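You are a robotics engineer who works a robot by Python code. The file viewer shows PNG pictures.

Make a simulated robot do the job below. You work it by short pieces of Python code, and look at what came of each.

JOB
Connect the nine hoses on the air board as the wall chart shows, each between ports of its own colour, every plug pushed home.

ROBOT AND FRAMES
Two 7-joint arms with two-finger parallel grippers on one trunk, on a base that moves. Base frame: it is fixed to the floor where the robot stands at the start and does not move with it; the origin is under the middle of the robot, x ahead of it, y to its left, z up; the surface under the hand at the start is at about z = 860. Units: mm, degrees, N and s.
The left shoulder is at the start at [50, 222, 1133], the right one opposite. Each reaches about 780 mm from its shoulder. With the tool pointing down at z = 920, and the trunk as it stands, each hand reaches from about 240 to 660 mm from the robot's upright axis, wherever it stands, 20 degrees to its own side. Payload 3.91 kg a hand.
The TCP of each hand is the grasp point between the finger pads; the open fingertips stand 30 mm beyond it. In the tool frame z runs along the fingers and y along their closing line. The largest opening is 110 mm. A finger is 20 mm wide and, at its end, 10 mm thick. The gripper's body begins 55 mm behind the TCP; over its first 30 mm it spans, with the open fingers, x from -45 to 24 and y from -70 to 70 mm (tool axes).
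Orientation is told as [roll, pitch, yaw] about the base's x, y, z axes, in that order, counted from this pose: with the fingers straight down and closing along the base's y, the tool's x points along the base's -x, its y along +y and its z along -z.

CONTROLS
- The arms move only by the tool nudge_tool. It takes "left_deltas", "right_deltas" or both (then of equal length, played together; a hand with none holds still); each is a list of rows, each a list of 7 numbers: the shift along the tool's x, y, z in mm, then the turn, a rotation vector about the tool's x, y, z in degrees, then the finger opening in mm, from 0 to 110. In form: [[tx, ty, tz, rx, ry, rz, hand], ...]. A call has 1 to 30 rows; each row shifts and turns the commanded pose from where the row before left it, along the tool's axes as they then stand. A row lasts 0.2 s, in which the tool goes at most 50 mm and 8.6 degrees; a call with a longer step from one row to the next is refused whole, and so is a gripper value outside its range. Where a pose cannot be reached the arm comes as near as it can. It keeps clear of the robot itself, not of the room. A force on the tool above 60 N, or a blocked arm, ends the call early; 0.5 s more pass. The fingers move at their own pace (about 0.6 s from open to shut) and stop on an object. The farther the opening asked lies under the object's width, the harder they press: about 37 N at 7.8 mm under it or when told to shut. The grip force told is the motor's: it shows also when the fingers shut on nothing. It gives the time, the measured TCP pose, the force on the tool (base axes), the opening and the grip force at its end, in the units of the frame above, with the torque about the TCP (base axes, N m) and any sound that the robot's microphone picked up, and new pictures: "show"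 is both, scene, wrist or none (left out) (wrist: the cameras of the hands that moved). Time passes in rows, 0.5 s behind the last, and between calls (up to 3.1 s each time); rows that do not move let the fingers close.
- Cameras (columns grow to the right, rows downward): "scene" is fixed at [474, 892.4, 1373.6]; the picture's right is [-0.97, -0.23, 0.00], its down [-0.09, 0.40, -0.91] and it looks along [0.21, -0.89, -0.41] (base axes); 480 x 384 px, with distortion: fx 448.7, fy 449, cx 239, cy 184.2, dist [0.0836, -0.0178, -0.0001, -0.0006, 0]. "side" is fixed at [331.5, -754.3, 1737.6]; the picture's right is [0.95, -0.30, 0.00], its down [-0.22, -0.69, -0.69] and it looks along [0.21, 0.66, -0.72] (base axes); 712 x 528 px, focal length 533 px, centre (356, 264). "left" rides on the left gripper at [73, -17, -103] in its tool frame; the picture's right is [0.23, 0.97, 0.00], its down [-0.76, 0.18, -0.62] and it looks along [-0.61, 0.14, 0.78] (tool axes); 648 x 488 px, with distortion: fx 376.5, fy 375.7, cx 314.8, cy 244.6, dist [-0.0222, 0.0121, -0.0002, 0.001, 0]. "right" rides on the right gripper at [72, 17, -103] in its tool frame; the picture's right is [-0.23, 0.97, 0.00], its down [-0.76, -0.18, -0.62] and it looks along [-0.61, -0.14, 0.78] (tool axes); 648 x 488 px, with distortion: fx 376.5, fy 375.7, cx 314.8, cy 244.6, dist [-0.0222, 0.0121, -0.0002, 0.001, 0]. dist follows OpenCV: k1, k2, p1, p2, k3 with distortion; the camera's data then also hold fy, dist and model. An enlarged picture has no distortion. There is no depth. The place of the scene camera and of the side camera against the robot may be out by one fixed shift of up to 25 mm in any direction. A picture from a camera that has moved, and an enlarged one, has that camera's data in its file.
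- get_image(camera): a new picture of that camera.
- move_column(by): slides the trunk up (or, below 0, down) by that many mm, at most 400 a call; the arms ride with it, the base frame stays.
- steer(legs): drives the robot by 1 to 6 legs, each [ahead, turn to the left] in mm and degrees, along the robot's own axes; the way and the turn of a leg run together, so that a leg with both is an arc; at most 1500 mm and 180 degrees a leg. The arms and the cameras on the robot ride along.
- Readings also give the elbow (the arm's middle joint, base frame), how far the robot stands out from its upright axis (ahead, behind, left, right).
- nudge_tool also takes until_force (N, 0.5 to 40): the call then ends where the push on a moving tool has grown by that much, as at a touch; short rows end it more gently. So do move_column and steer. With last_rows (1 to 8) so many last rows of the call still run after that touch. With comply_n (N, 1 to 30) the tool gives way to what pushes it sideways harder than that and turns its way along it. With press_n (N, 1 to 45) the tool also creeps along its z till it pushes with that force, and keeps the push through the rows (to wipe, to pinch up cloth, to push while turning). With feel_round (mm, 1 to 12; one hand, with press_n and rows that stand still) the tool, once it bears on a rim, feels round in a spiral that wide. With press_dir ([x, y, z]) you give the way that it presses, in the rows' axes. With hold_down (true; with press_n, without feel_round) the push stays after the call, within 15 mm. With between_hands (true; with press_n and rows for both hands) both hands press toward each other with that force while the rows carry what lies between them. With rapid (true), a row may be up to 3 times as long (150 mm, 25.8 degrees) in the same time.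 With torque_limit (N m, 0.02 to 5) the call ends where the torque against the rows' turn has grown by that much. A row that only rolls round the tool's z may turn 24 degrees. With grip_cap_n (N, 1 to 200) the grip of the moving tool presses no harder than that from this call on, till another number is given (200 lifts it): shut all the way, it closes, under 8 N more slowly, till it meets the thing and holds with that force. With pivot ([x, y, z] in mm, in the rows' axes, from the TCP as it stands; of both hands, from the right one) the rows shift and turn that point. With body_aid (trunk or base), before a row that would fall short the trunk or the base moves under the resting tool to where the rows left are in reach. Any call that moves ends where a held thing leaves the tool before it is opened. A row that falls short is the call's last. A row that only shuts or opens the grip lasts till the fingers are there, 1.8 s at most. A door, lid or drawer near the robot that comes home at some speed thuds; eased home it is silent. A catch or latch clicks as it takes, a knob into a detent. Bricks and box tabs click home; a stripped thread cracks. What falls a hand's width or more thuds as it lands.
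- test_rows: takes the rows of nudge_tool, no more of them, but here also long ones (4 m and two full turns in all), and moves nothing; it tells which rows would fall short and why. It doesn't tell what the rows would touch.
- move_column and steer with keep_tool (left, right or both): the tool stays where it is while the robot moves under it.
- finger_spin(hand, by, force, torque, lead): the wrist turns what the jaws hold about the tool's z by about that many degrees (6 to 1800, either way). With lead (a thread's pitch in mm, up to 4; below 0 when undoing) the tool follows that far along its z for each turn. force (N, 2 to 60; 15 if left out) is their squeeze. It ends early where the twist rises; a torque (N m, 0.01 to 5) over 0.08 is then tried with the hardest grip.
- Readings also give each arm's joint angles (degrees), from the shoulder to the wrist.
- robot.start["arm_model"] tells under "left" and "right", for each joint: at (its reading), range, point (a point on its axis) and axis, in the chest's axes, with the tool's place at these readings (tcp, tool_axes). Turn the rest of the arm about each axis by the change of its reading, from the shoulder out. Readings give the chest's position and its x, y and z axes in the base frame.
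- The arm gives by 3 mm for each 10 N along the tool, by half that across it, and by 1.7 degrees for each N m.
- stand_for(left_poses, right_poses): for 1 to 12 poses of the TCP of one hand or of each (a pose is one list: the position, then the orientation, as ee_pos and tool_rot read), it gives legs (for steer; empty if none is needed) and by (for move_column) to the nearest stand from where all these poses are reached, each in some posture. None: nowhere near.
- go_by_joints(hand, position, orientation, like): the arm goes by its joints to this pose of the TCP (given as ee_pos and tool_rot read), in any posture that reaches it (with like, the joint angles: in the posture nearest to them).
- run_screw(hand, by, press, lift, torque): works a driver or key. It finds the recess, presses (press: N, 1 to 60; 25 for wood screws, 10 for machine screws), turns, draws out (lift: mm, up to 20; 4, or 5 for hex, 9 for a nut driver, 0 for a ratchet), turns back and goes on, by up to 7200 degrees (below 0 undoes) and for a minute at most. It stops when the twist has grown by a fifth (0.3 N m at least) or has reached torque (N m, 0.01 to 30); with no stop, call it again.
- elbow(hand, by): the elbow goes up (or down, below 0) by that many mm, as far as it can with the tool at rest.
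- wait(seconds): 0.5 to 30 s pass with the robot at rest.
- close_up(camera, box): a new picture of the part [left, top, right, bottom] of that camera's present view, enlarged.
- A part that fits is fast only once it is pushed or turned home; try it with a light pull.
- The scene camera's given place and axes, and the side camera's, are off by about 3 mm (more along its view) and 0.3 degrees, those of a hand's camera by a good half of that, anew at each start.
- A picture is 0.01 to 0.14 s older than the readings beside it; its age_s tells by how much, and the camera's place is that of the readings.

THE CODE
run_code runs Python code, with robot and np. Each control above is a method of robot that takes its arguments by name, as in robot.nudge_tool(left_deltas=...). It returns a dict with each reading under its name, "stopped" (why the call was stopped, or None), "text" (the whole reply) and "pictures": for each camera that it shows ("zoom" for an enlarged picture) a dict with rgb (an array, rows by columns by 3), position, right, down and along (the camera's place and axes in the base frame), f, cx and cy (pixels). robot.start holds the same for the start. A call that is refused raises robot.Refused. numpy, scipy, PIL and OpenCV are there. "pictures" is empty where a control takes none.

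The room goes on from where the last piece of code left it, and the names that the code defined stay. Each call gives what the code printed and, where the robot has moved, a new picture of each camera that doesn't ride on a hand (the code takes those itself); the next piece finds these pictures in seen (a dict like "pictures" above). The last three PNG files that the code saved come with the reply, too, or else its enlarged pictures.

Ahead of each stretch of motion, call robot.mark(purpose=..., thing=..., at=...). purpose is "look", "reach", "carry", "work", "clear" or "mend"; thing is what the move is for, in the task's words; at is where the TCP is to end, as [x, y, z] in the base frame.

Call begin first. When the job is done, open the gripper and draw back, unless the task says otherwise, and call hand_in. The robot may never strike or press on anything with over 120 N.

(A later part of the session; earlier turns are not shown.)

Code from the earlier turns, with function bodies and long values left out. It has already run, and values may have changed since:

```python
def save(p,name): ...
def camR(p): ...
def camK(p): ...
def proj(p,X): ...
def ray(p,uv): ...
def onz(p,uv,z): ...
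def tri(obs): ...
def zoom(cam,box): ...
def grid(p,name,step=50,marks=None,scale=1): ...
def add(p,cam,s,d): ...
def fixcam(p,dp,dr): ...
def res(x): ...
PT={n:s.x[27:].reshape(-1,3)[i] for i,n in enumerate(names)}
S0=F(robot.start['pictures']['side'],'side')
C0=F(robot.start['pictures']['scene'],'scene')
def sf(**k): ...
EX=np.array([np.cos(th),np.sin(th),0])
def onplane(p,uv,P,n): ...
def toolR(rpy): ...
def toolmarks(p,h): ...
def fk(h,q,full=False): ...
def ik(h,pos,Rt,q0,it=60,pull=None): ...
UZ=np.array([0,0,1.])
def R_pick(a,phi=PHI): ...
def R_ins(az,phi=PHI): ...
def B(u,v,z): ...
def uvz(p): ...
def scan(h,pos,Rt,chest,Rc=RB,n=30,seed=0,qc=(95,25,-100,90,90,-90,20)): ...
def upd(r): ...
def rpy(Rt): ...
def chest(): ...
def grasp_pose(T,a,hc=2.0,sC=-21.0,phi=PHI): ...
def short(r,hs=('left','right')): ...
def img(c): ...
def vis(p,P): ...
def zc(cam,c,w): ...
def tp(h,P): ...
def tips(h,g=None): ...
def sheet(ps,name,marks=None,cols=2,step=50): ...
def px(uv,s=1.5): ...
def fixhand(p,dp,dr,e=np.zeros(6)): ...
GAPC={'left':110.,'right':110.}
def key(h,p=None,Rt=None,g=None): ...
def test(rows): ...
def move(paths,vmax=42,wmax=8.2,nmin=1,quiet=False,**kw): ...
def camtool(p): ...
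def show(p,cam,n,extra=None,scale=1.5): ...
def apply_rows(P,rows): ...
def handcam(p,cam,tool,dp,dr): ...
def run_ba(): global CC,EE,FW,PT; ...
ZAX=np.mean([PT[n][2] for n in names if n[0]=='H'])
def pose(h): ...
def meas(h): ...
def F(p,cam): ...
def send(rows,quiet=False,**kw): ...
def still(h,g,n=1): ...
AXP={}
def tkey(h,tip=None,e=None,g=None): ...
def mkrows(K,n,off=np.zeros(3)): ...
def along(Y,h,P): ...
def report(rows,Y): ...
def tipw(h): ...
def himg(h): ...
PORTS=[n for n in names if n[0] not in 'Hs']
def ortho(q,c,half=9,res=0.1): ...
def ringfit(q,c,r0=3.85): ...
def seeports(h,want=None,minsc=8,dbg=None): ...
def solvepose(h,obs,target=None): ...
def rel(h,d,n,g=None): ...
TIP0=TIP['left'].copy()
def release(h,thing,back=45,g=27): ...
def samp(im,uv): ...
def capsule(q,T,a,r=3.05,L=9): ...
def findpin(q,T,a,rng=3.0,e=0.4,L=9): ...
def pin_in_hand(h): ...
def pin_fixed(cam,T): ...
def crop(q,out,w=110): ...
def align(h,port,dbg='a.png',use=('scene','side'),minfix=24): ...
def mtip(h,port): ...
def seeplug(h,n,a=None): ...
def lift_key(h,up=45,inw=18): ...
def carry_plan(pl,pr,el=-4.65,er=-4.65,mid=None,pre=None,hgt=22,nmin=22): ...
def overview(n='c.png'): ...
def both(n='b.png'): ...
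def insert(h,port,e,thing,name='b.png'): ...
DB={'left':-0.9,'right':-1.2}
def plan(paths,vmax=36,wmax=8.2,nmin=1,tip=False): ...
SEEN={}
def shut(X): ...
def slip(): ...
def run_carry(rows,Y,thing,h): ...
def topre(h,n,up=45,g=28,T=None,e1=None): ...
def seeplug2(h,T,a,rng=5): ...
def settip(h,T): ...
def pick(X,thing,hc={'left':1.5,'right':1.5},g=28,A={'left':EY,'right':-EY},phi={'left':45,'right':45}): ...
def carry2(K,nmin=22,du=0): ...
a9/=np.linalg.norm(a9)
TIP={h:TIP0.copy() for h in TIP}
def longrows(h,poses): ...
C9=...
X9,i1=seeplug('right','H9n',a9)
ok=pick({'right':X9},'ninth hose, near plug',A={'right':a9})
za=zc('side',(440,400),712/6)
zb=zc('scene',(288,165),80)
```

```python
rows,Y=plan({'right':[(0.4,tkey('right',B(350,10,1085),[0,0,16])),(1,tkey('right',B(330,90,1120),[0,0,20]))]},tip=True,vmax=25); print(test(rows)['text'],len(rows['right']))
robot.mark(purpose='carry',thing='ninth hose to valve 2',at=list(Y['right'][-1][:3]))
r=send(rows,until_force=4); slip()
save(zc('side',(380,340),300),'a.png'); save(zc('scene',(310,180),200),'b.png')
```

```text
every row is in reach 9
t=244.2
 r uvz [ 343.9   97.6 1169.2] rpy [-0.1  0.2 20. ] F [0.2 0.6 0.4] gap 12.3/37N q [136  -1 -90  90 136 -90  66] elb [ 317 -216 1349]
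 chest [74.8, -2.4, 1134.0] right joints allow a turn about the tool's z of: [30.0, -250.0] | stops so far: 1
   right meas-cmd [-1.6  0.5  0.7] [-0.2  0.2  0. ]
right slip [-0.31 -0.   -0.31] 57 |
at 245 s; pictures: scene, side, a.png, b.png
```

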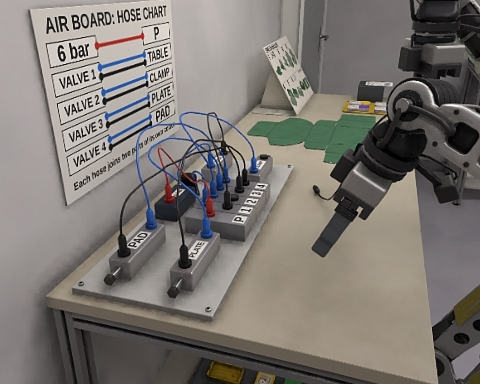

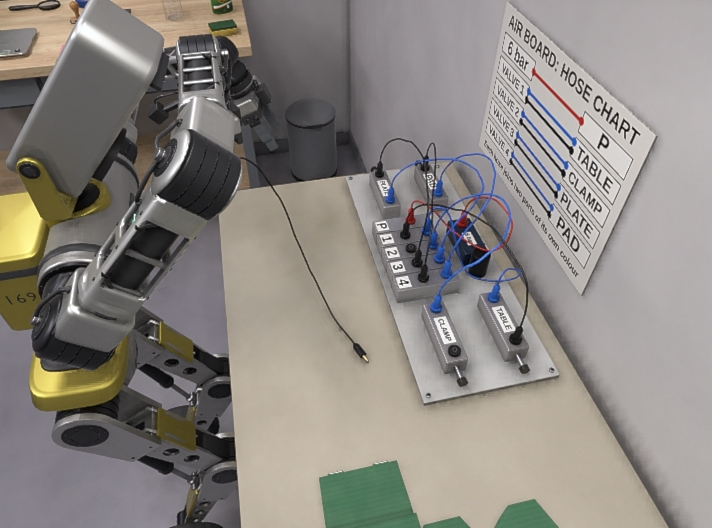

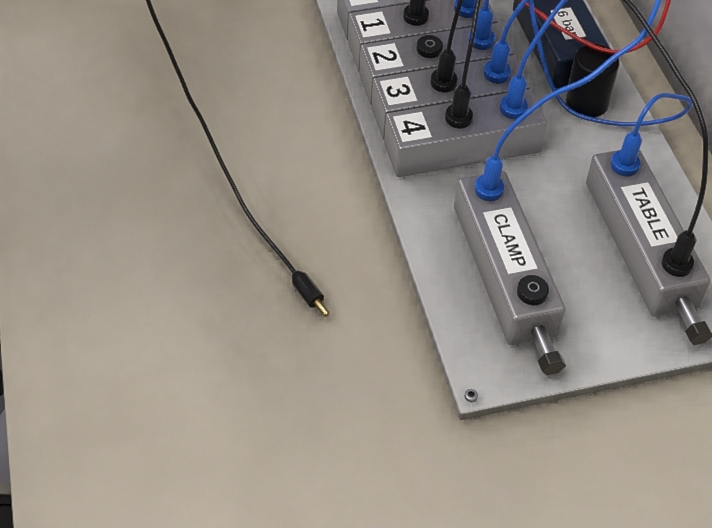

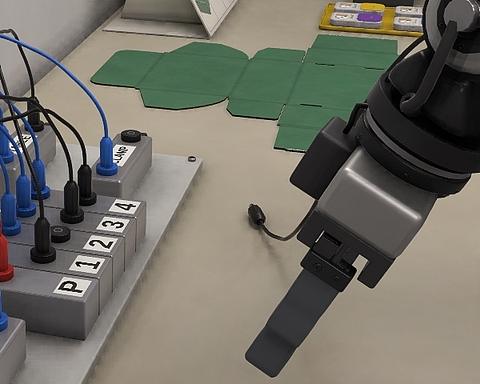

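```python
rows,Y=plan({'right':[(0.35,tkey('right',B(480,75,1045),[0,-18,12])),(0.72,tkey('right',B(630,50,975),[0,-38,3])),(0.88,tkey('right',B(680,48,955),[0,-43,0])),(1,tkey('right',PT['2k']+UZ*22,[0,-45,-1]))]},tip=True,vmax=32); t=test(rows)['text']; print(t,len(rows['right']))
if t.startswith('every'):
    robot.mark(purpose='carry',thing='ninth hose to valve 2',at=list(Y['right'][-1][:3]))
    r=send(rows); slip(); DB['right']=-1.1
    err=align('right','2k'); save(img('right'),'b.png'); overview()
```

```text
every row is in reach 15
t=247.8
 r uvz [681.1  45.3 988.7] rpy [ -0.4 -45.   -1. ] F [ 0.8 -0.1  0.2] gap 12.3/38N q [ 112   -2 -126   74   73  -50   87] elb [ 391 -219 1235]
 chest [75.0, -1.6, 1134.7] right joints allow a turn about the tool's z of: [90.0, -260.0] | stops so far: 1
   right meas-cmd [ 0.9 -1.2  0. ] [-0.3  0.  -0.3]
right slip [-0.31 -0.1  -0.31] 44 | 
tip in tool [16.73  0.1  48.18] score 43; [('2k', (-0.8, 0.1), 71)]
  scene [1.6 0.5 0. ] score 37 used;  side [0.3 0.3 0.4] score 16 not used;
  tip error [ 0.7  -0.14 -0.22] depth -0.48 rot [-0.    0.01  0.  ] max res 1.5
at 248 s; pictures: scene, side, a.png, b.png, c.png
```

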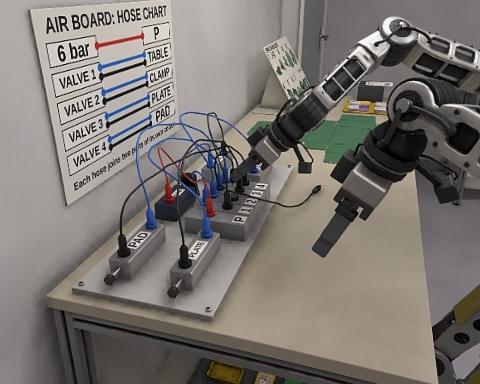

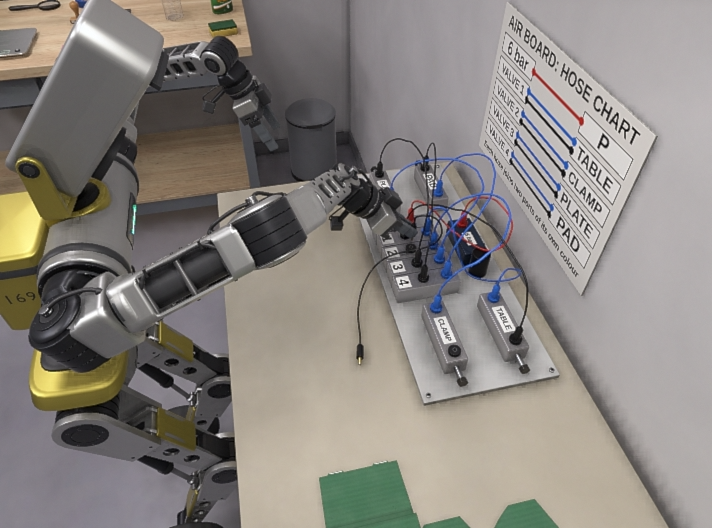

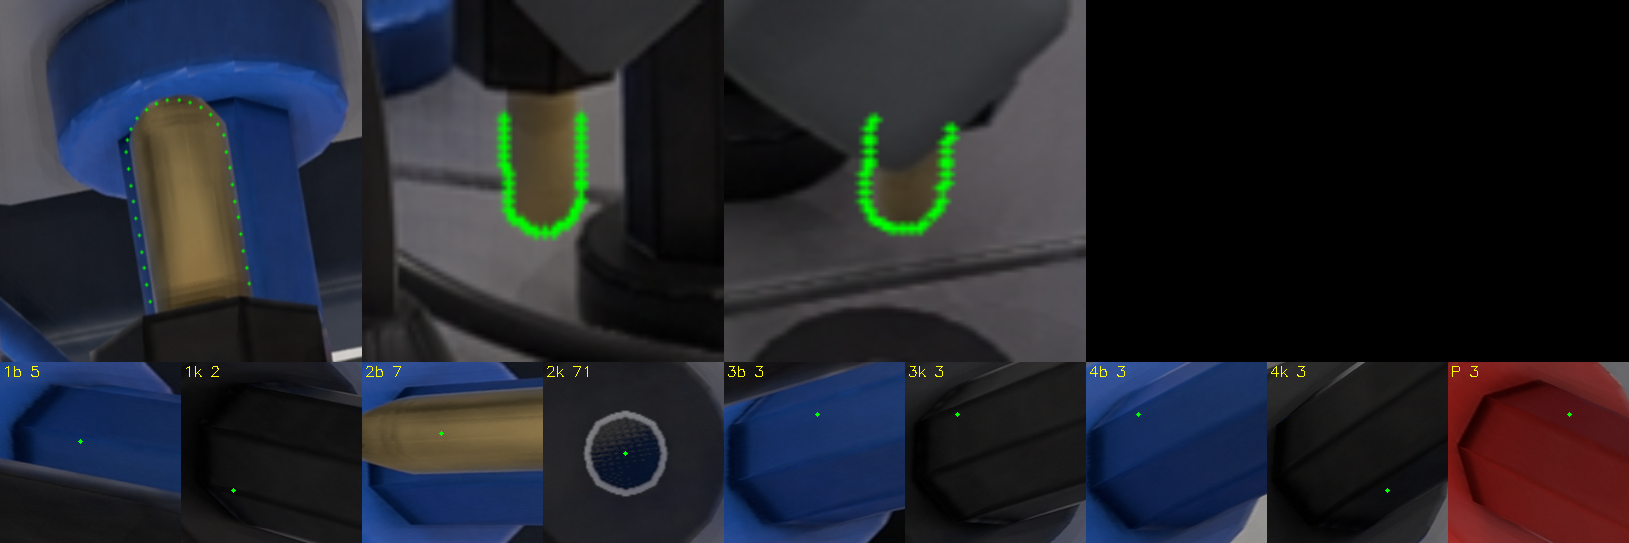

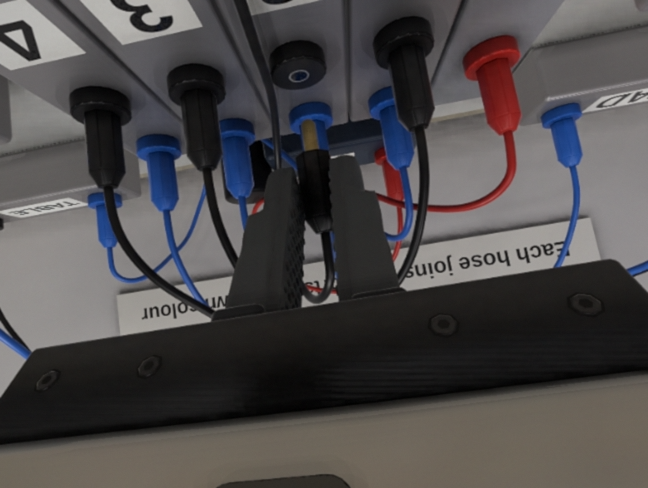

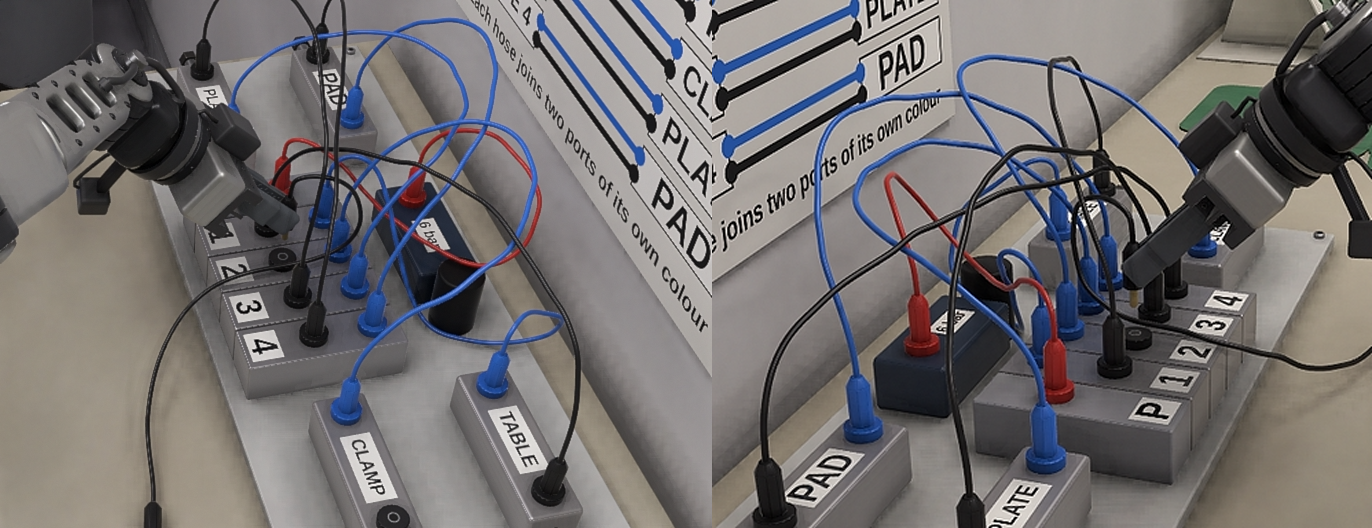

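```python
ok=insert('right','2k',err-EX*0.3,'black plug into valve 2'); print(ok)
if ok:
    r=release('right','black plug in valve 2',back=55)
za=zc('side',(360,352),712/6); grid(za,'a.png',scale=1.5); overview()
```

```text
entry [ 0.5  0.6 -0.6] [-0.7 -0.3  2.5] None
push [-4.9  0.3 16.6] [  1.2  -0.5 -13.4] snap None ['heard: snap']
pull [ 1.6 -0.2 -6.5] [ -0.4  -0.4 -13.2] []
True
t=253.9
 r uvz [642.7  41.  997.9] rpy [ -0.1 -45.3  -0.9] F [ 0.5  0.2 -0.2] gap 26.7/0N q [ 113    3 -120   86   66  -57   94] elb [ 390 -245 1242]
 chest [75.2, -2.8, 1134.1] right joints allow a turn about the tool's z of: [140.0, -270.0] | stops so far: 1
   right meas-cmd [ 1.7 -3.   1.5] [-0.1 -0.3  0. ]
at 254 s; pictures: scene, side, b.png, a.png, c.png
```

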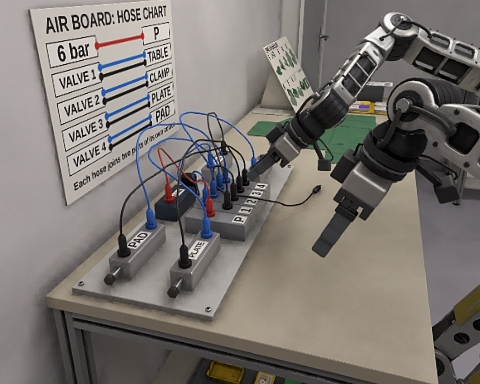

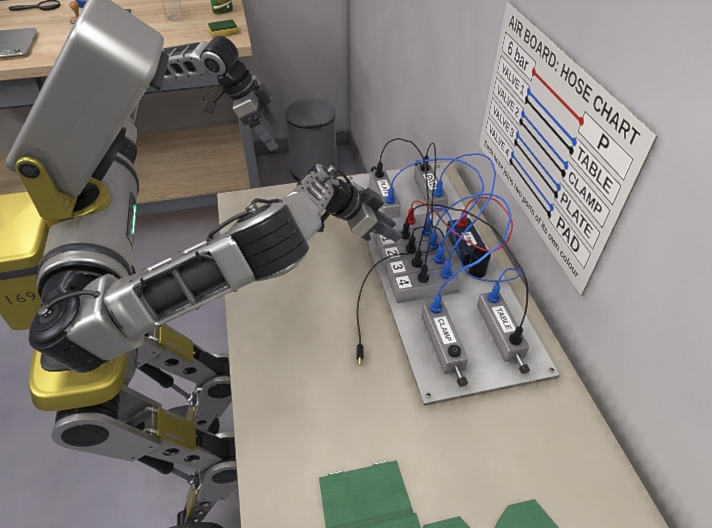

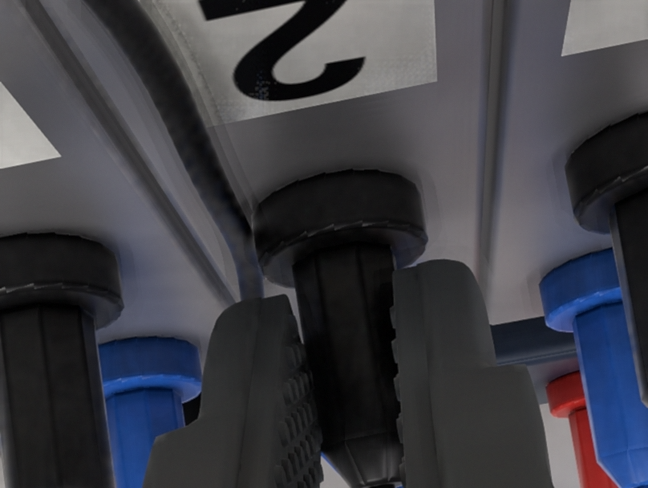

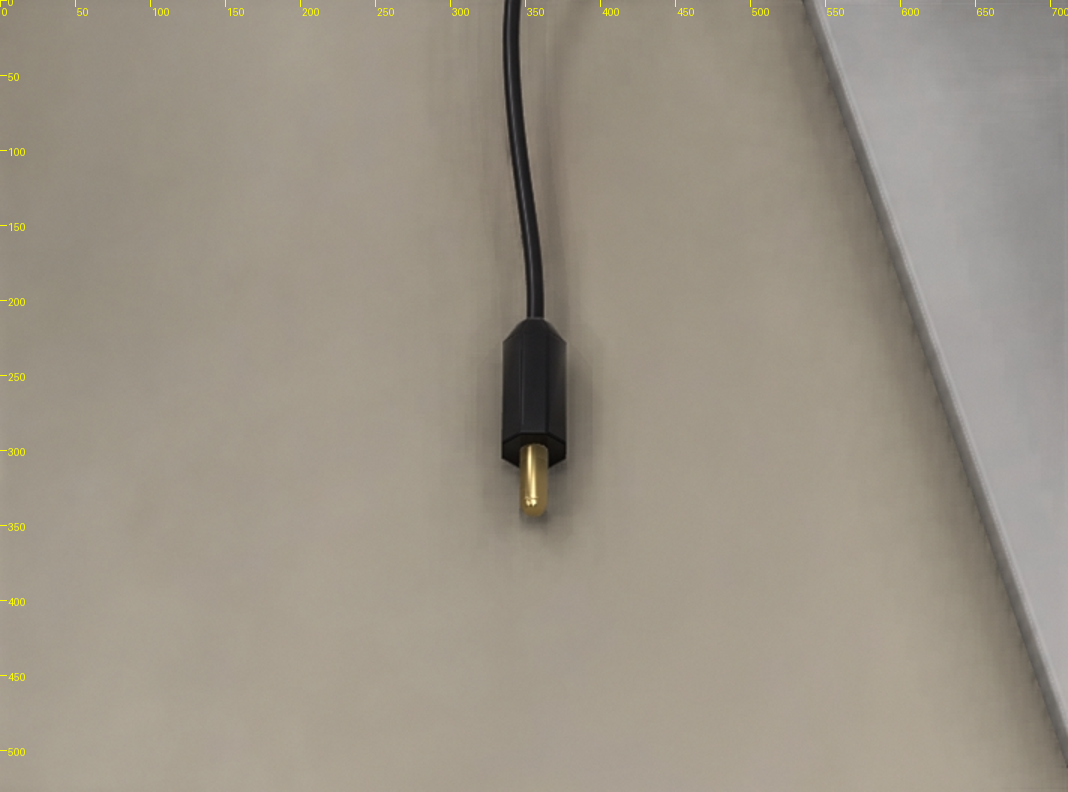

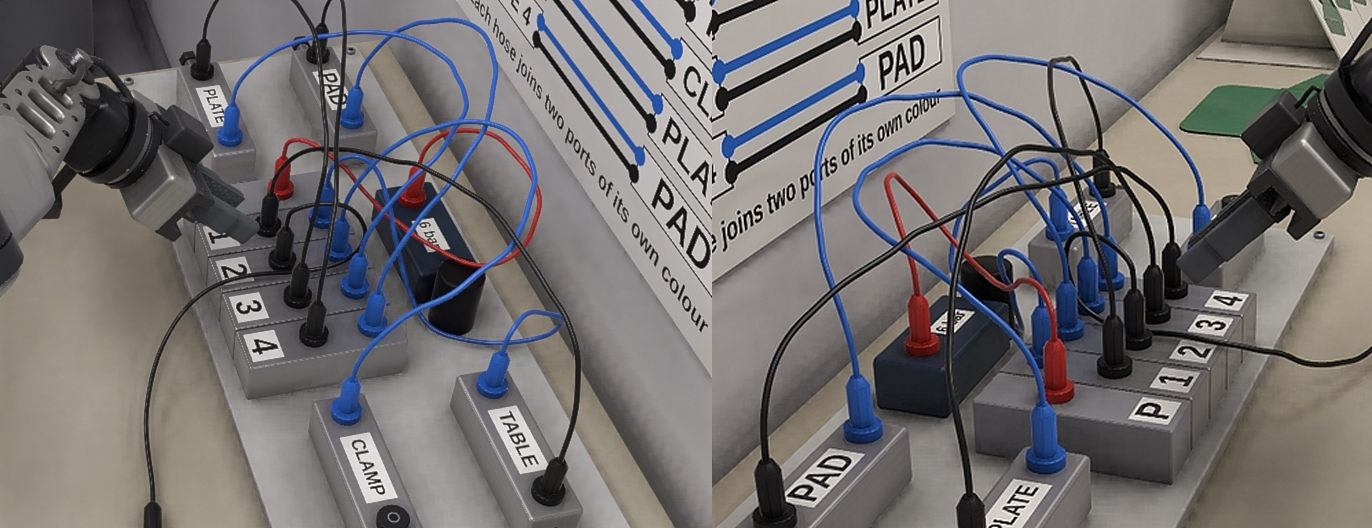

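```python
qa=F(za,'side'); T9=onz(qa,px((534,503)),ZAX); r9=onz(qa,px((535,320)),ZAX); b9=T9-r9; print(uvz(T9),uvz(r9),np.linalg.norm(b9)); b9/=np.linalg.norm(b9)
yaw9=np.degrees(np.arctan2(b9[1],b9[0]))+180; print(yaw9); PT['H9f']=T9
TIP['right']=TIP0.copy()
rows,Y=plan({'right':[(0.3,tkey('right',B(615,5,978),[0,-27,14],28)),(0.66,tkey('right',B(555,-145,968),[0,12,46],28)),(1,tkey('right',T9+UZ*45,[0,45,yaw9],28))]},tip=True); t=test(rows)['text']; print(t,len(rows['right']))
if t.startswith('every'):
    robot.mark(purpose='reach',thing='ninth hose, last plug',at=list(Y['right'][-1][:3]))
    r=send(rows)
    X9,i1=seeplug('right','H9f',b9); save(i1,'a.png')
```

```text
[ 535.69 -183.57  866.74] [ 546.39 -138.02  866.74] 46.78767706947064
72.1325238590398
every row is in reach 17
t=257.7
 r uvz [ 548.3 -139.4  934. ] rpy [ 0.1 45.3 72. ] F [ 0.5 -0.3  0. ] gap 27.3/0N q [ 103    3 -126   70  102 -106  -19] elb [ 403 -250 1191]
 chest [74.4, -3.0, 1135.4] right joints allow a turn about the tool's z of: [190.0, -150.0] | stops so far: 1
   right meas-cmd [ 2. -1.  0.] [-0.3  0.2 -0.2]
H9f offset [-2.   1.2  0. ] score 40
at 258 s; pictures: scene, side, a.png
```

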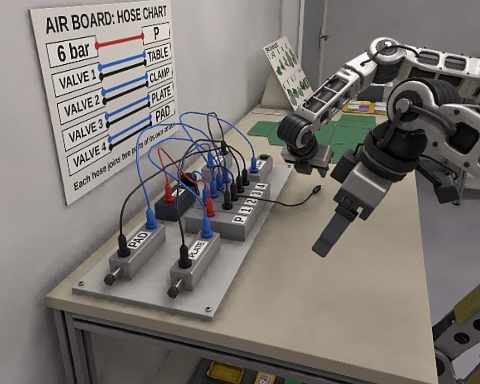

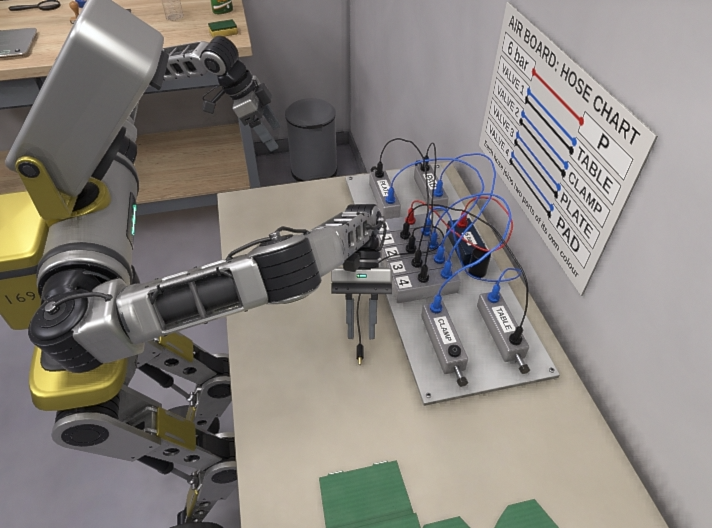

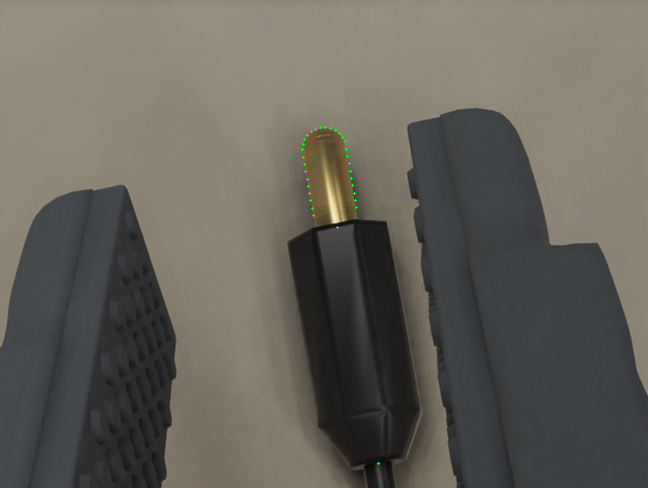

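```python
ok=pick({'right':X9},'ninth hose, last plug',A={'right':b9}); print(ok)
if ok:
    K=[(0.07,tkey('right',tipw('right')+UZ*18-b9*3)),(0.25,tkey('right',B(545,-180,945),[0,25,60])),(0.52,tkey('right',B(590,-225,1030),[0,-10,32])),(0.76,tkey('right',B(680,-262,1015),[0,-35,10])),(1,tkey('right',PT['CLk']+UZ*22,[0,-45,2]))]
    rows,Y=plan({'right':K},tip=True,vmax=26,wmax=7); t=test(rows)['text']; print(t,len(rows['right']))
    print(np.linalg.norm(along(Y,'right',TIP['right']-44.5*AXP['right'])-(PT['2k']+UZ*33),axis=1).round())
    if t.startswith('every'):
        robot.mark(purpose='carry',thing='ninth hose to CLAMP',at=list(Y['right'][-1][:3]))
        r=send(rows); slip()
        err=align('right','CLk'); save(img('right'),'b.png'); overview()
```

```text
down [array([0.1, 0.1, 0.8])] None
shut [(12.6, 36.6, array([1.1, 0.8, 0.2]))]
right tip [17.04  0.   48.49] seen [17.83 -0.1  49.28] 44
True
every row is in reach 23
[260. 256. 249. 243. 239. 236. 236. 239. 246. 255. 266. 278. 289. 298. 305. 312. 318. 324. 325. 316. 301. 289. 280. 276.]
t=265.0
 r uvz [ 681.3 -229.2  987.8] rpy [  0.2 -44.7   2.1] F [-0.1 -0.3  0.6] gap 12.6/37N q [ 108   48 -118   96   63  -44   58] elb [ 295 -450 1190]
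 chest [74.7, -2.5, 1135.5] right joints allow a turn about the tool's z of: [120.0, -240.0] | stops so far: 1
   right meas-cmd [ 0.8 -0.6 -0.9] [0.1 0.3 0.2]
right slip [ 0.94 -0.1   0.94] 40 | 
tip in tool [18.77 -0.2  50.22] score 39; [('CLk', (-0.8, -0.2), 53)]
  scene [-0.8 -0.7  1.3] score 60 used;  side [-0.6  0.7  0.2] score 11 not used;
  tip error [-1.76  0.03  0.82] depth -1.24 rot [0.01 0.   0.  ] max res 1.5
at 265 s; pictures: scene, side, a.png, b.png, c.png
```

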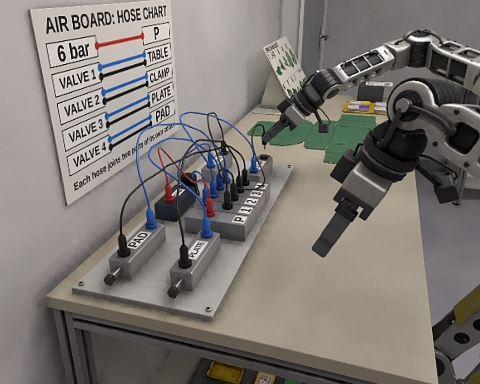

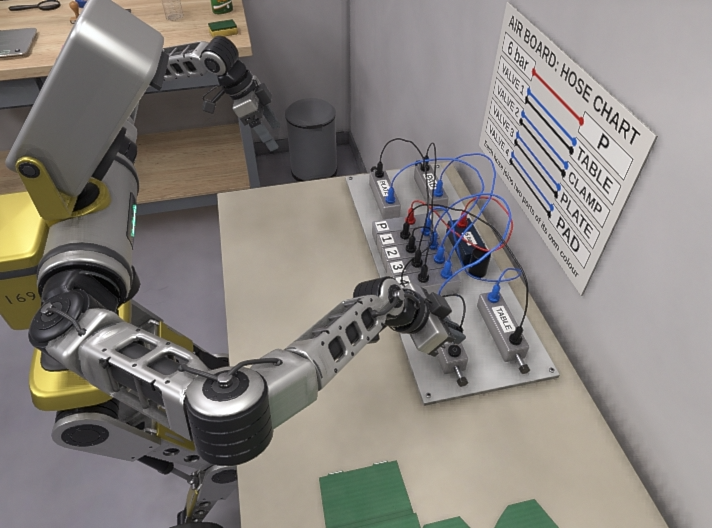

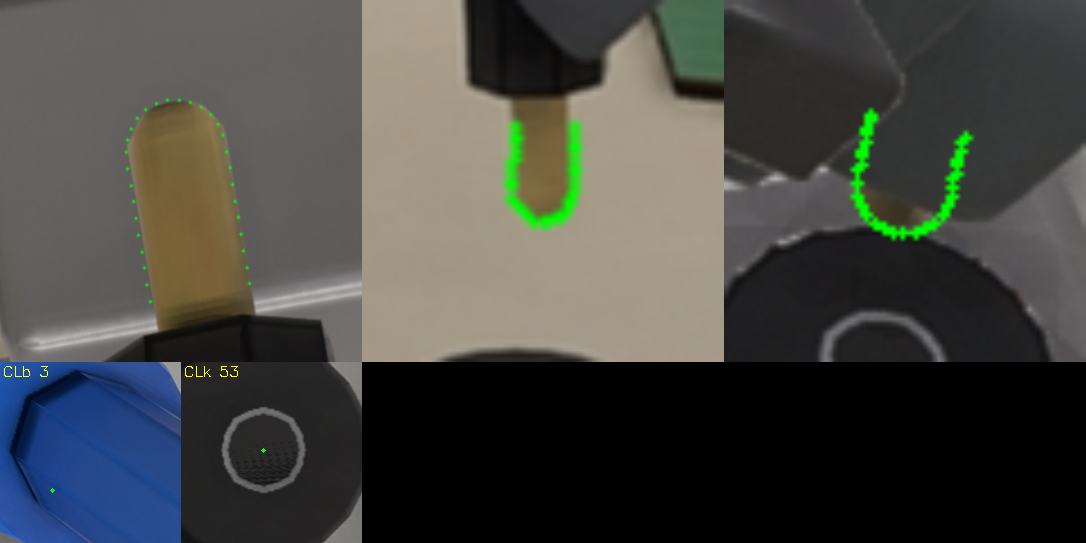

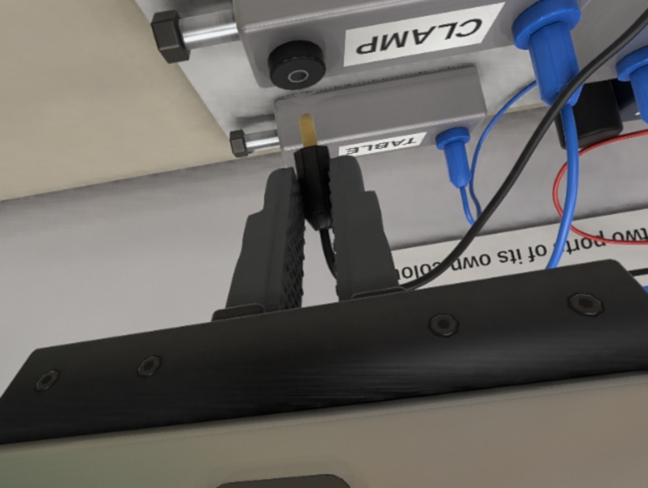

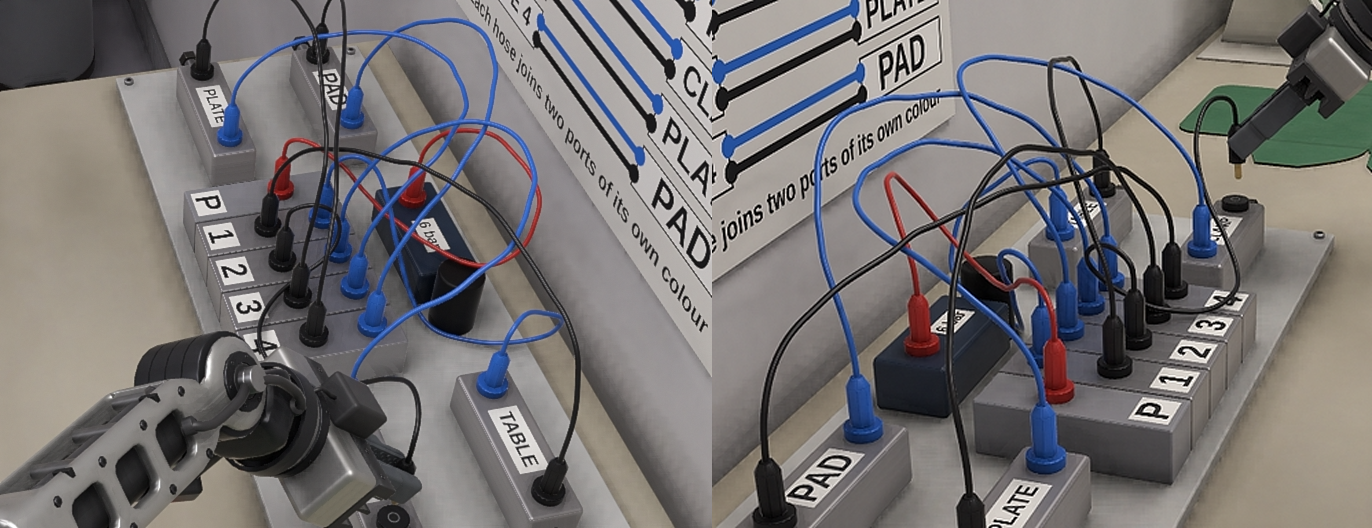

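```python
T=tipw('right')+err
zs=zc('scene',proj(C0,T+UZ*20)[0],80); show(zs,'scene','a.png',extra=np.array([T,T+UZ*11.2,T+UZ*44.5]),scale=2)
zd=zc('side',proj(S0,T+UZ*20)[0],712/6); show(zd,'side','b.png',extra=np.array([T,T+UZ*11.2,T+UZ*44.5]),scale=1.5)
```

```text
at 265 s; pictures: a.png, b.png
```

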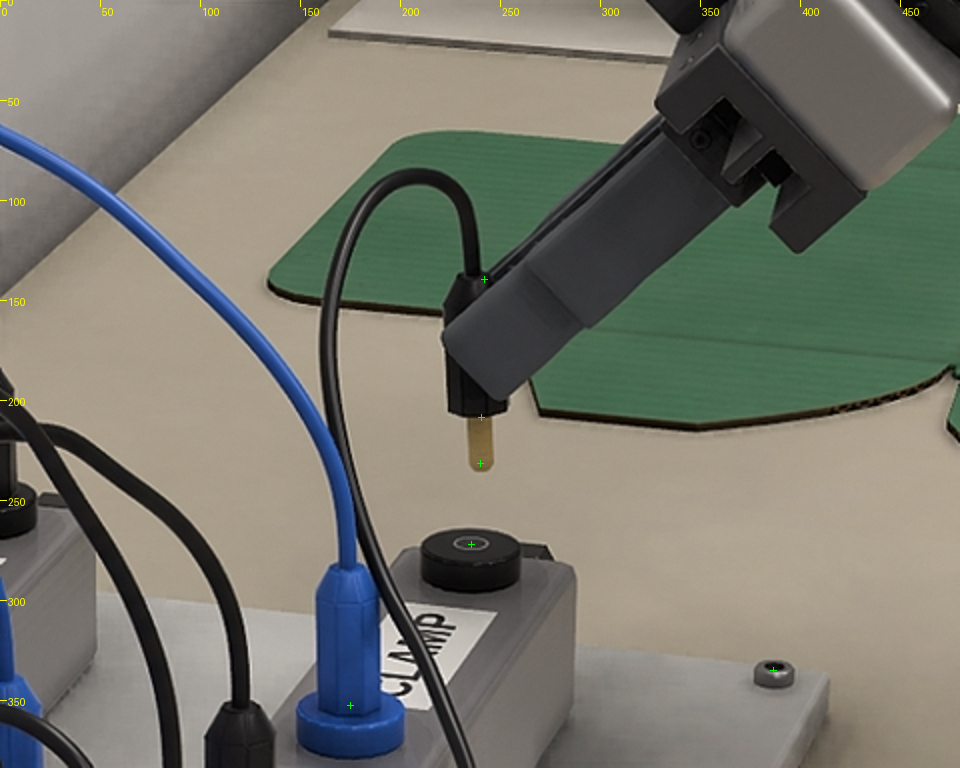

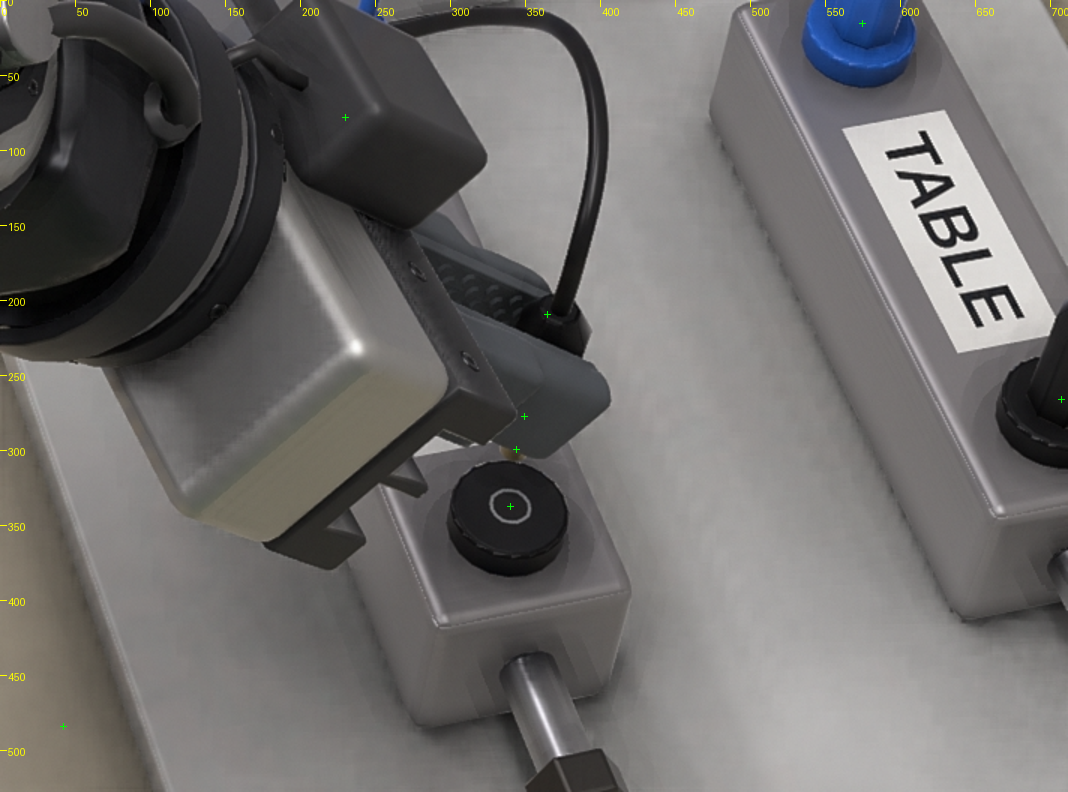

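```python
def insert(h,port,e,thing,name='b.png',eul=None):
    tgt=PT[port]-e; robot.mark(purpose='work',thing=thing,at=list(pose(h)[0]+tgt-UZ*13-tipw(h)))
    rows,Y=plan({h:[(0.6,tkey(h,tgt+UZ*10,eul)),(1,tkey(h,tgt+UZ*1,eul))]},tip=True,nmin=5)
    r=send(rows,quiet=True); f=np.array(r[h+'_wrist_force']); print('entry',uvz(f).round(1),mtip(h,port),r['stopped'])
    if r['stopped'] or np.linalg.norm(f)>3.5: return False
    r=send({h:rel(h,-UZ*25,8)},until_force=24,quiet=True); snap='snap' in r['text']
    print('push',uvz(np.array(r[h+'_wrist_force'])).round(1),mtip(h,port),'snap' if snap else 'NO SNAP',r['stopped'],[l for l in r['text'].split('\n') if 'heard' in l])
    if not snap or r['stopped']: return False
    r=send({h:rel(h,UZ*15,3)},quiet=True); print('pull',uvz(np.array(r[h+'_wrist_force'])).round(1),mtip(h,port),[l for l in r['text'].split('\n') if 'heard' in l])
    z=zc(h,(306 if h=='right' else 326,150),220); grid(z,name,step=0)
    return r[h+'_wrist_force'][2]<-1 and mtip(h,port)[2]<-10
ok=insert('right','CLk',err,'black plug into CLAMP',eul=[0,-48.7,2]); print(ok)
```

```text
entry [ 0.2  0.2 -0.1] [ 4.3 -0.4  1.1] None
push [-1.2 -1.1 12.8] [  3.7   0.1 -15.4] snap None ['heard: snap']
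pull [ 3.4  1.5 -6.4] [  3.4  -0.8 -14.1] []
True
at 269 s; pictures: scene, side, b.png
```

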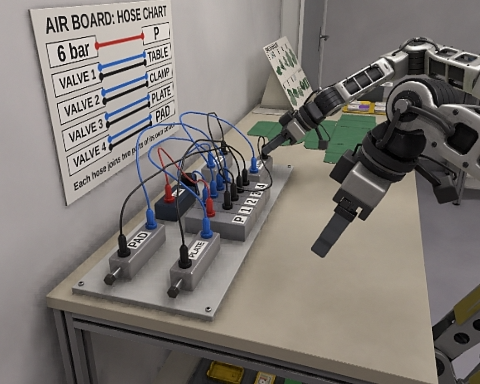

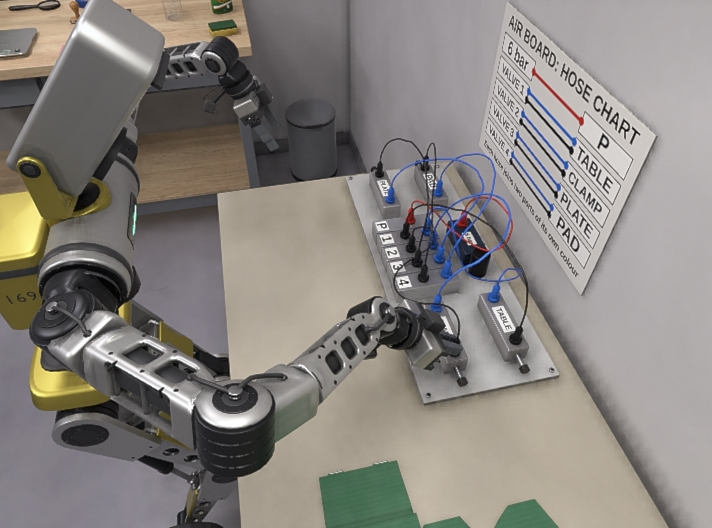

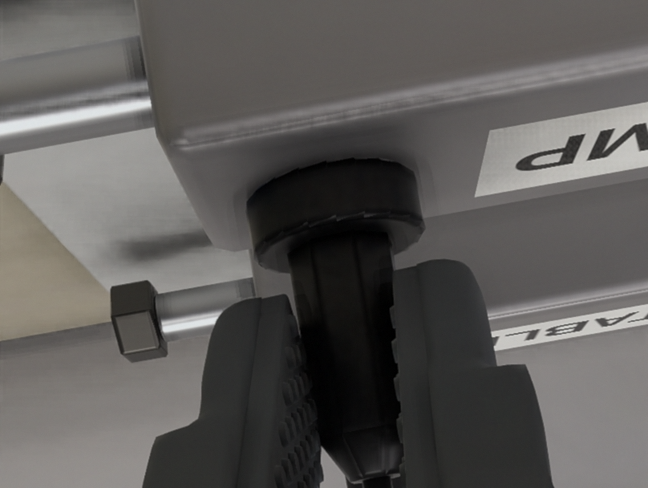

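```python
p,Rt=pose('right'); fin=B(470,-280,1060)
K=[(0.3,key('right',p-Rt[:,2]*60,Rt,28)),(1,key('right',fin,toolR([0,-28,8]),80))]
GAPC['right']=27.; rows,Y=plan({'right':K}); rows={'right':still('right',27,1)+rows['right']}; print(test(rows)['text'])
robot.mark(purpose='clear',thing='black plug in CLAMP',at=list(fin))
r=send(rows)
top=np.array([PT[n]+UZ*33.3 for n in PORTS])
def fin_view(cam,c,w,n,s):
    z=zc(cam,c,w); q=F(z,cam); grid(q,n,step=0,marks=proj(q,top),scale=s)
fin_view('side',(445,265),220,'a.png',2); fin_view('side',(425,200),140,'b.png',1.5); fin_view('scene',(195,205),180,'c.png',3)
```

```text
every row is in reach
t=272.7
 r uvz [ 469.5 -280.  1060.7] rpy [ -0.2 -28.2   8.2] F [-0.   0.4 -0.7] gap 79.6/0N q [ 129   80 -110  130   90  -78   38] elb [ 147 -521 1174]
 chest [74.8, -2.0, 1134.9] right joints allow a turn about the tool's z of: [130.0, -210.0] | stops so far: 1
   right meas-cmd [-0.5  0.   0.7] [-0.1 -0.2  0.1]
at 273 s; pictures: scene, side, a.png, b.png, c.png
```

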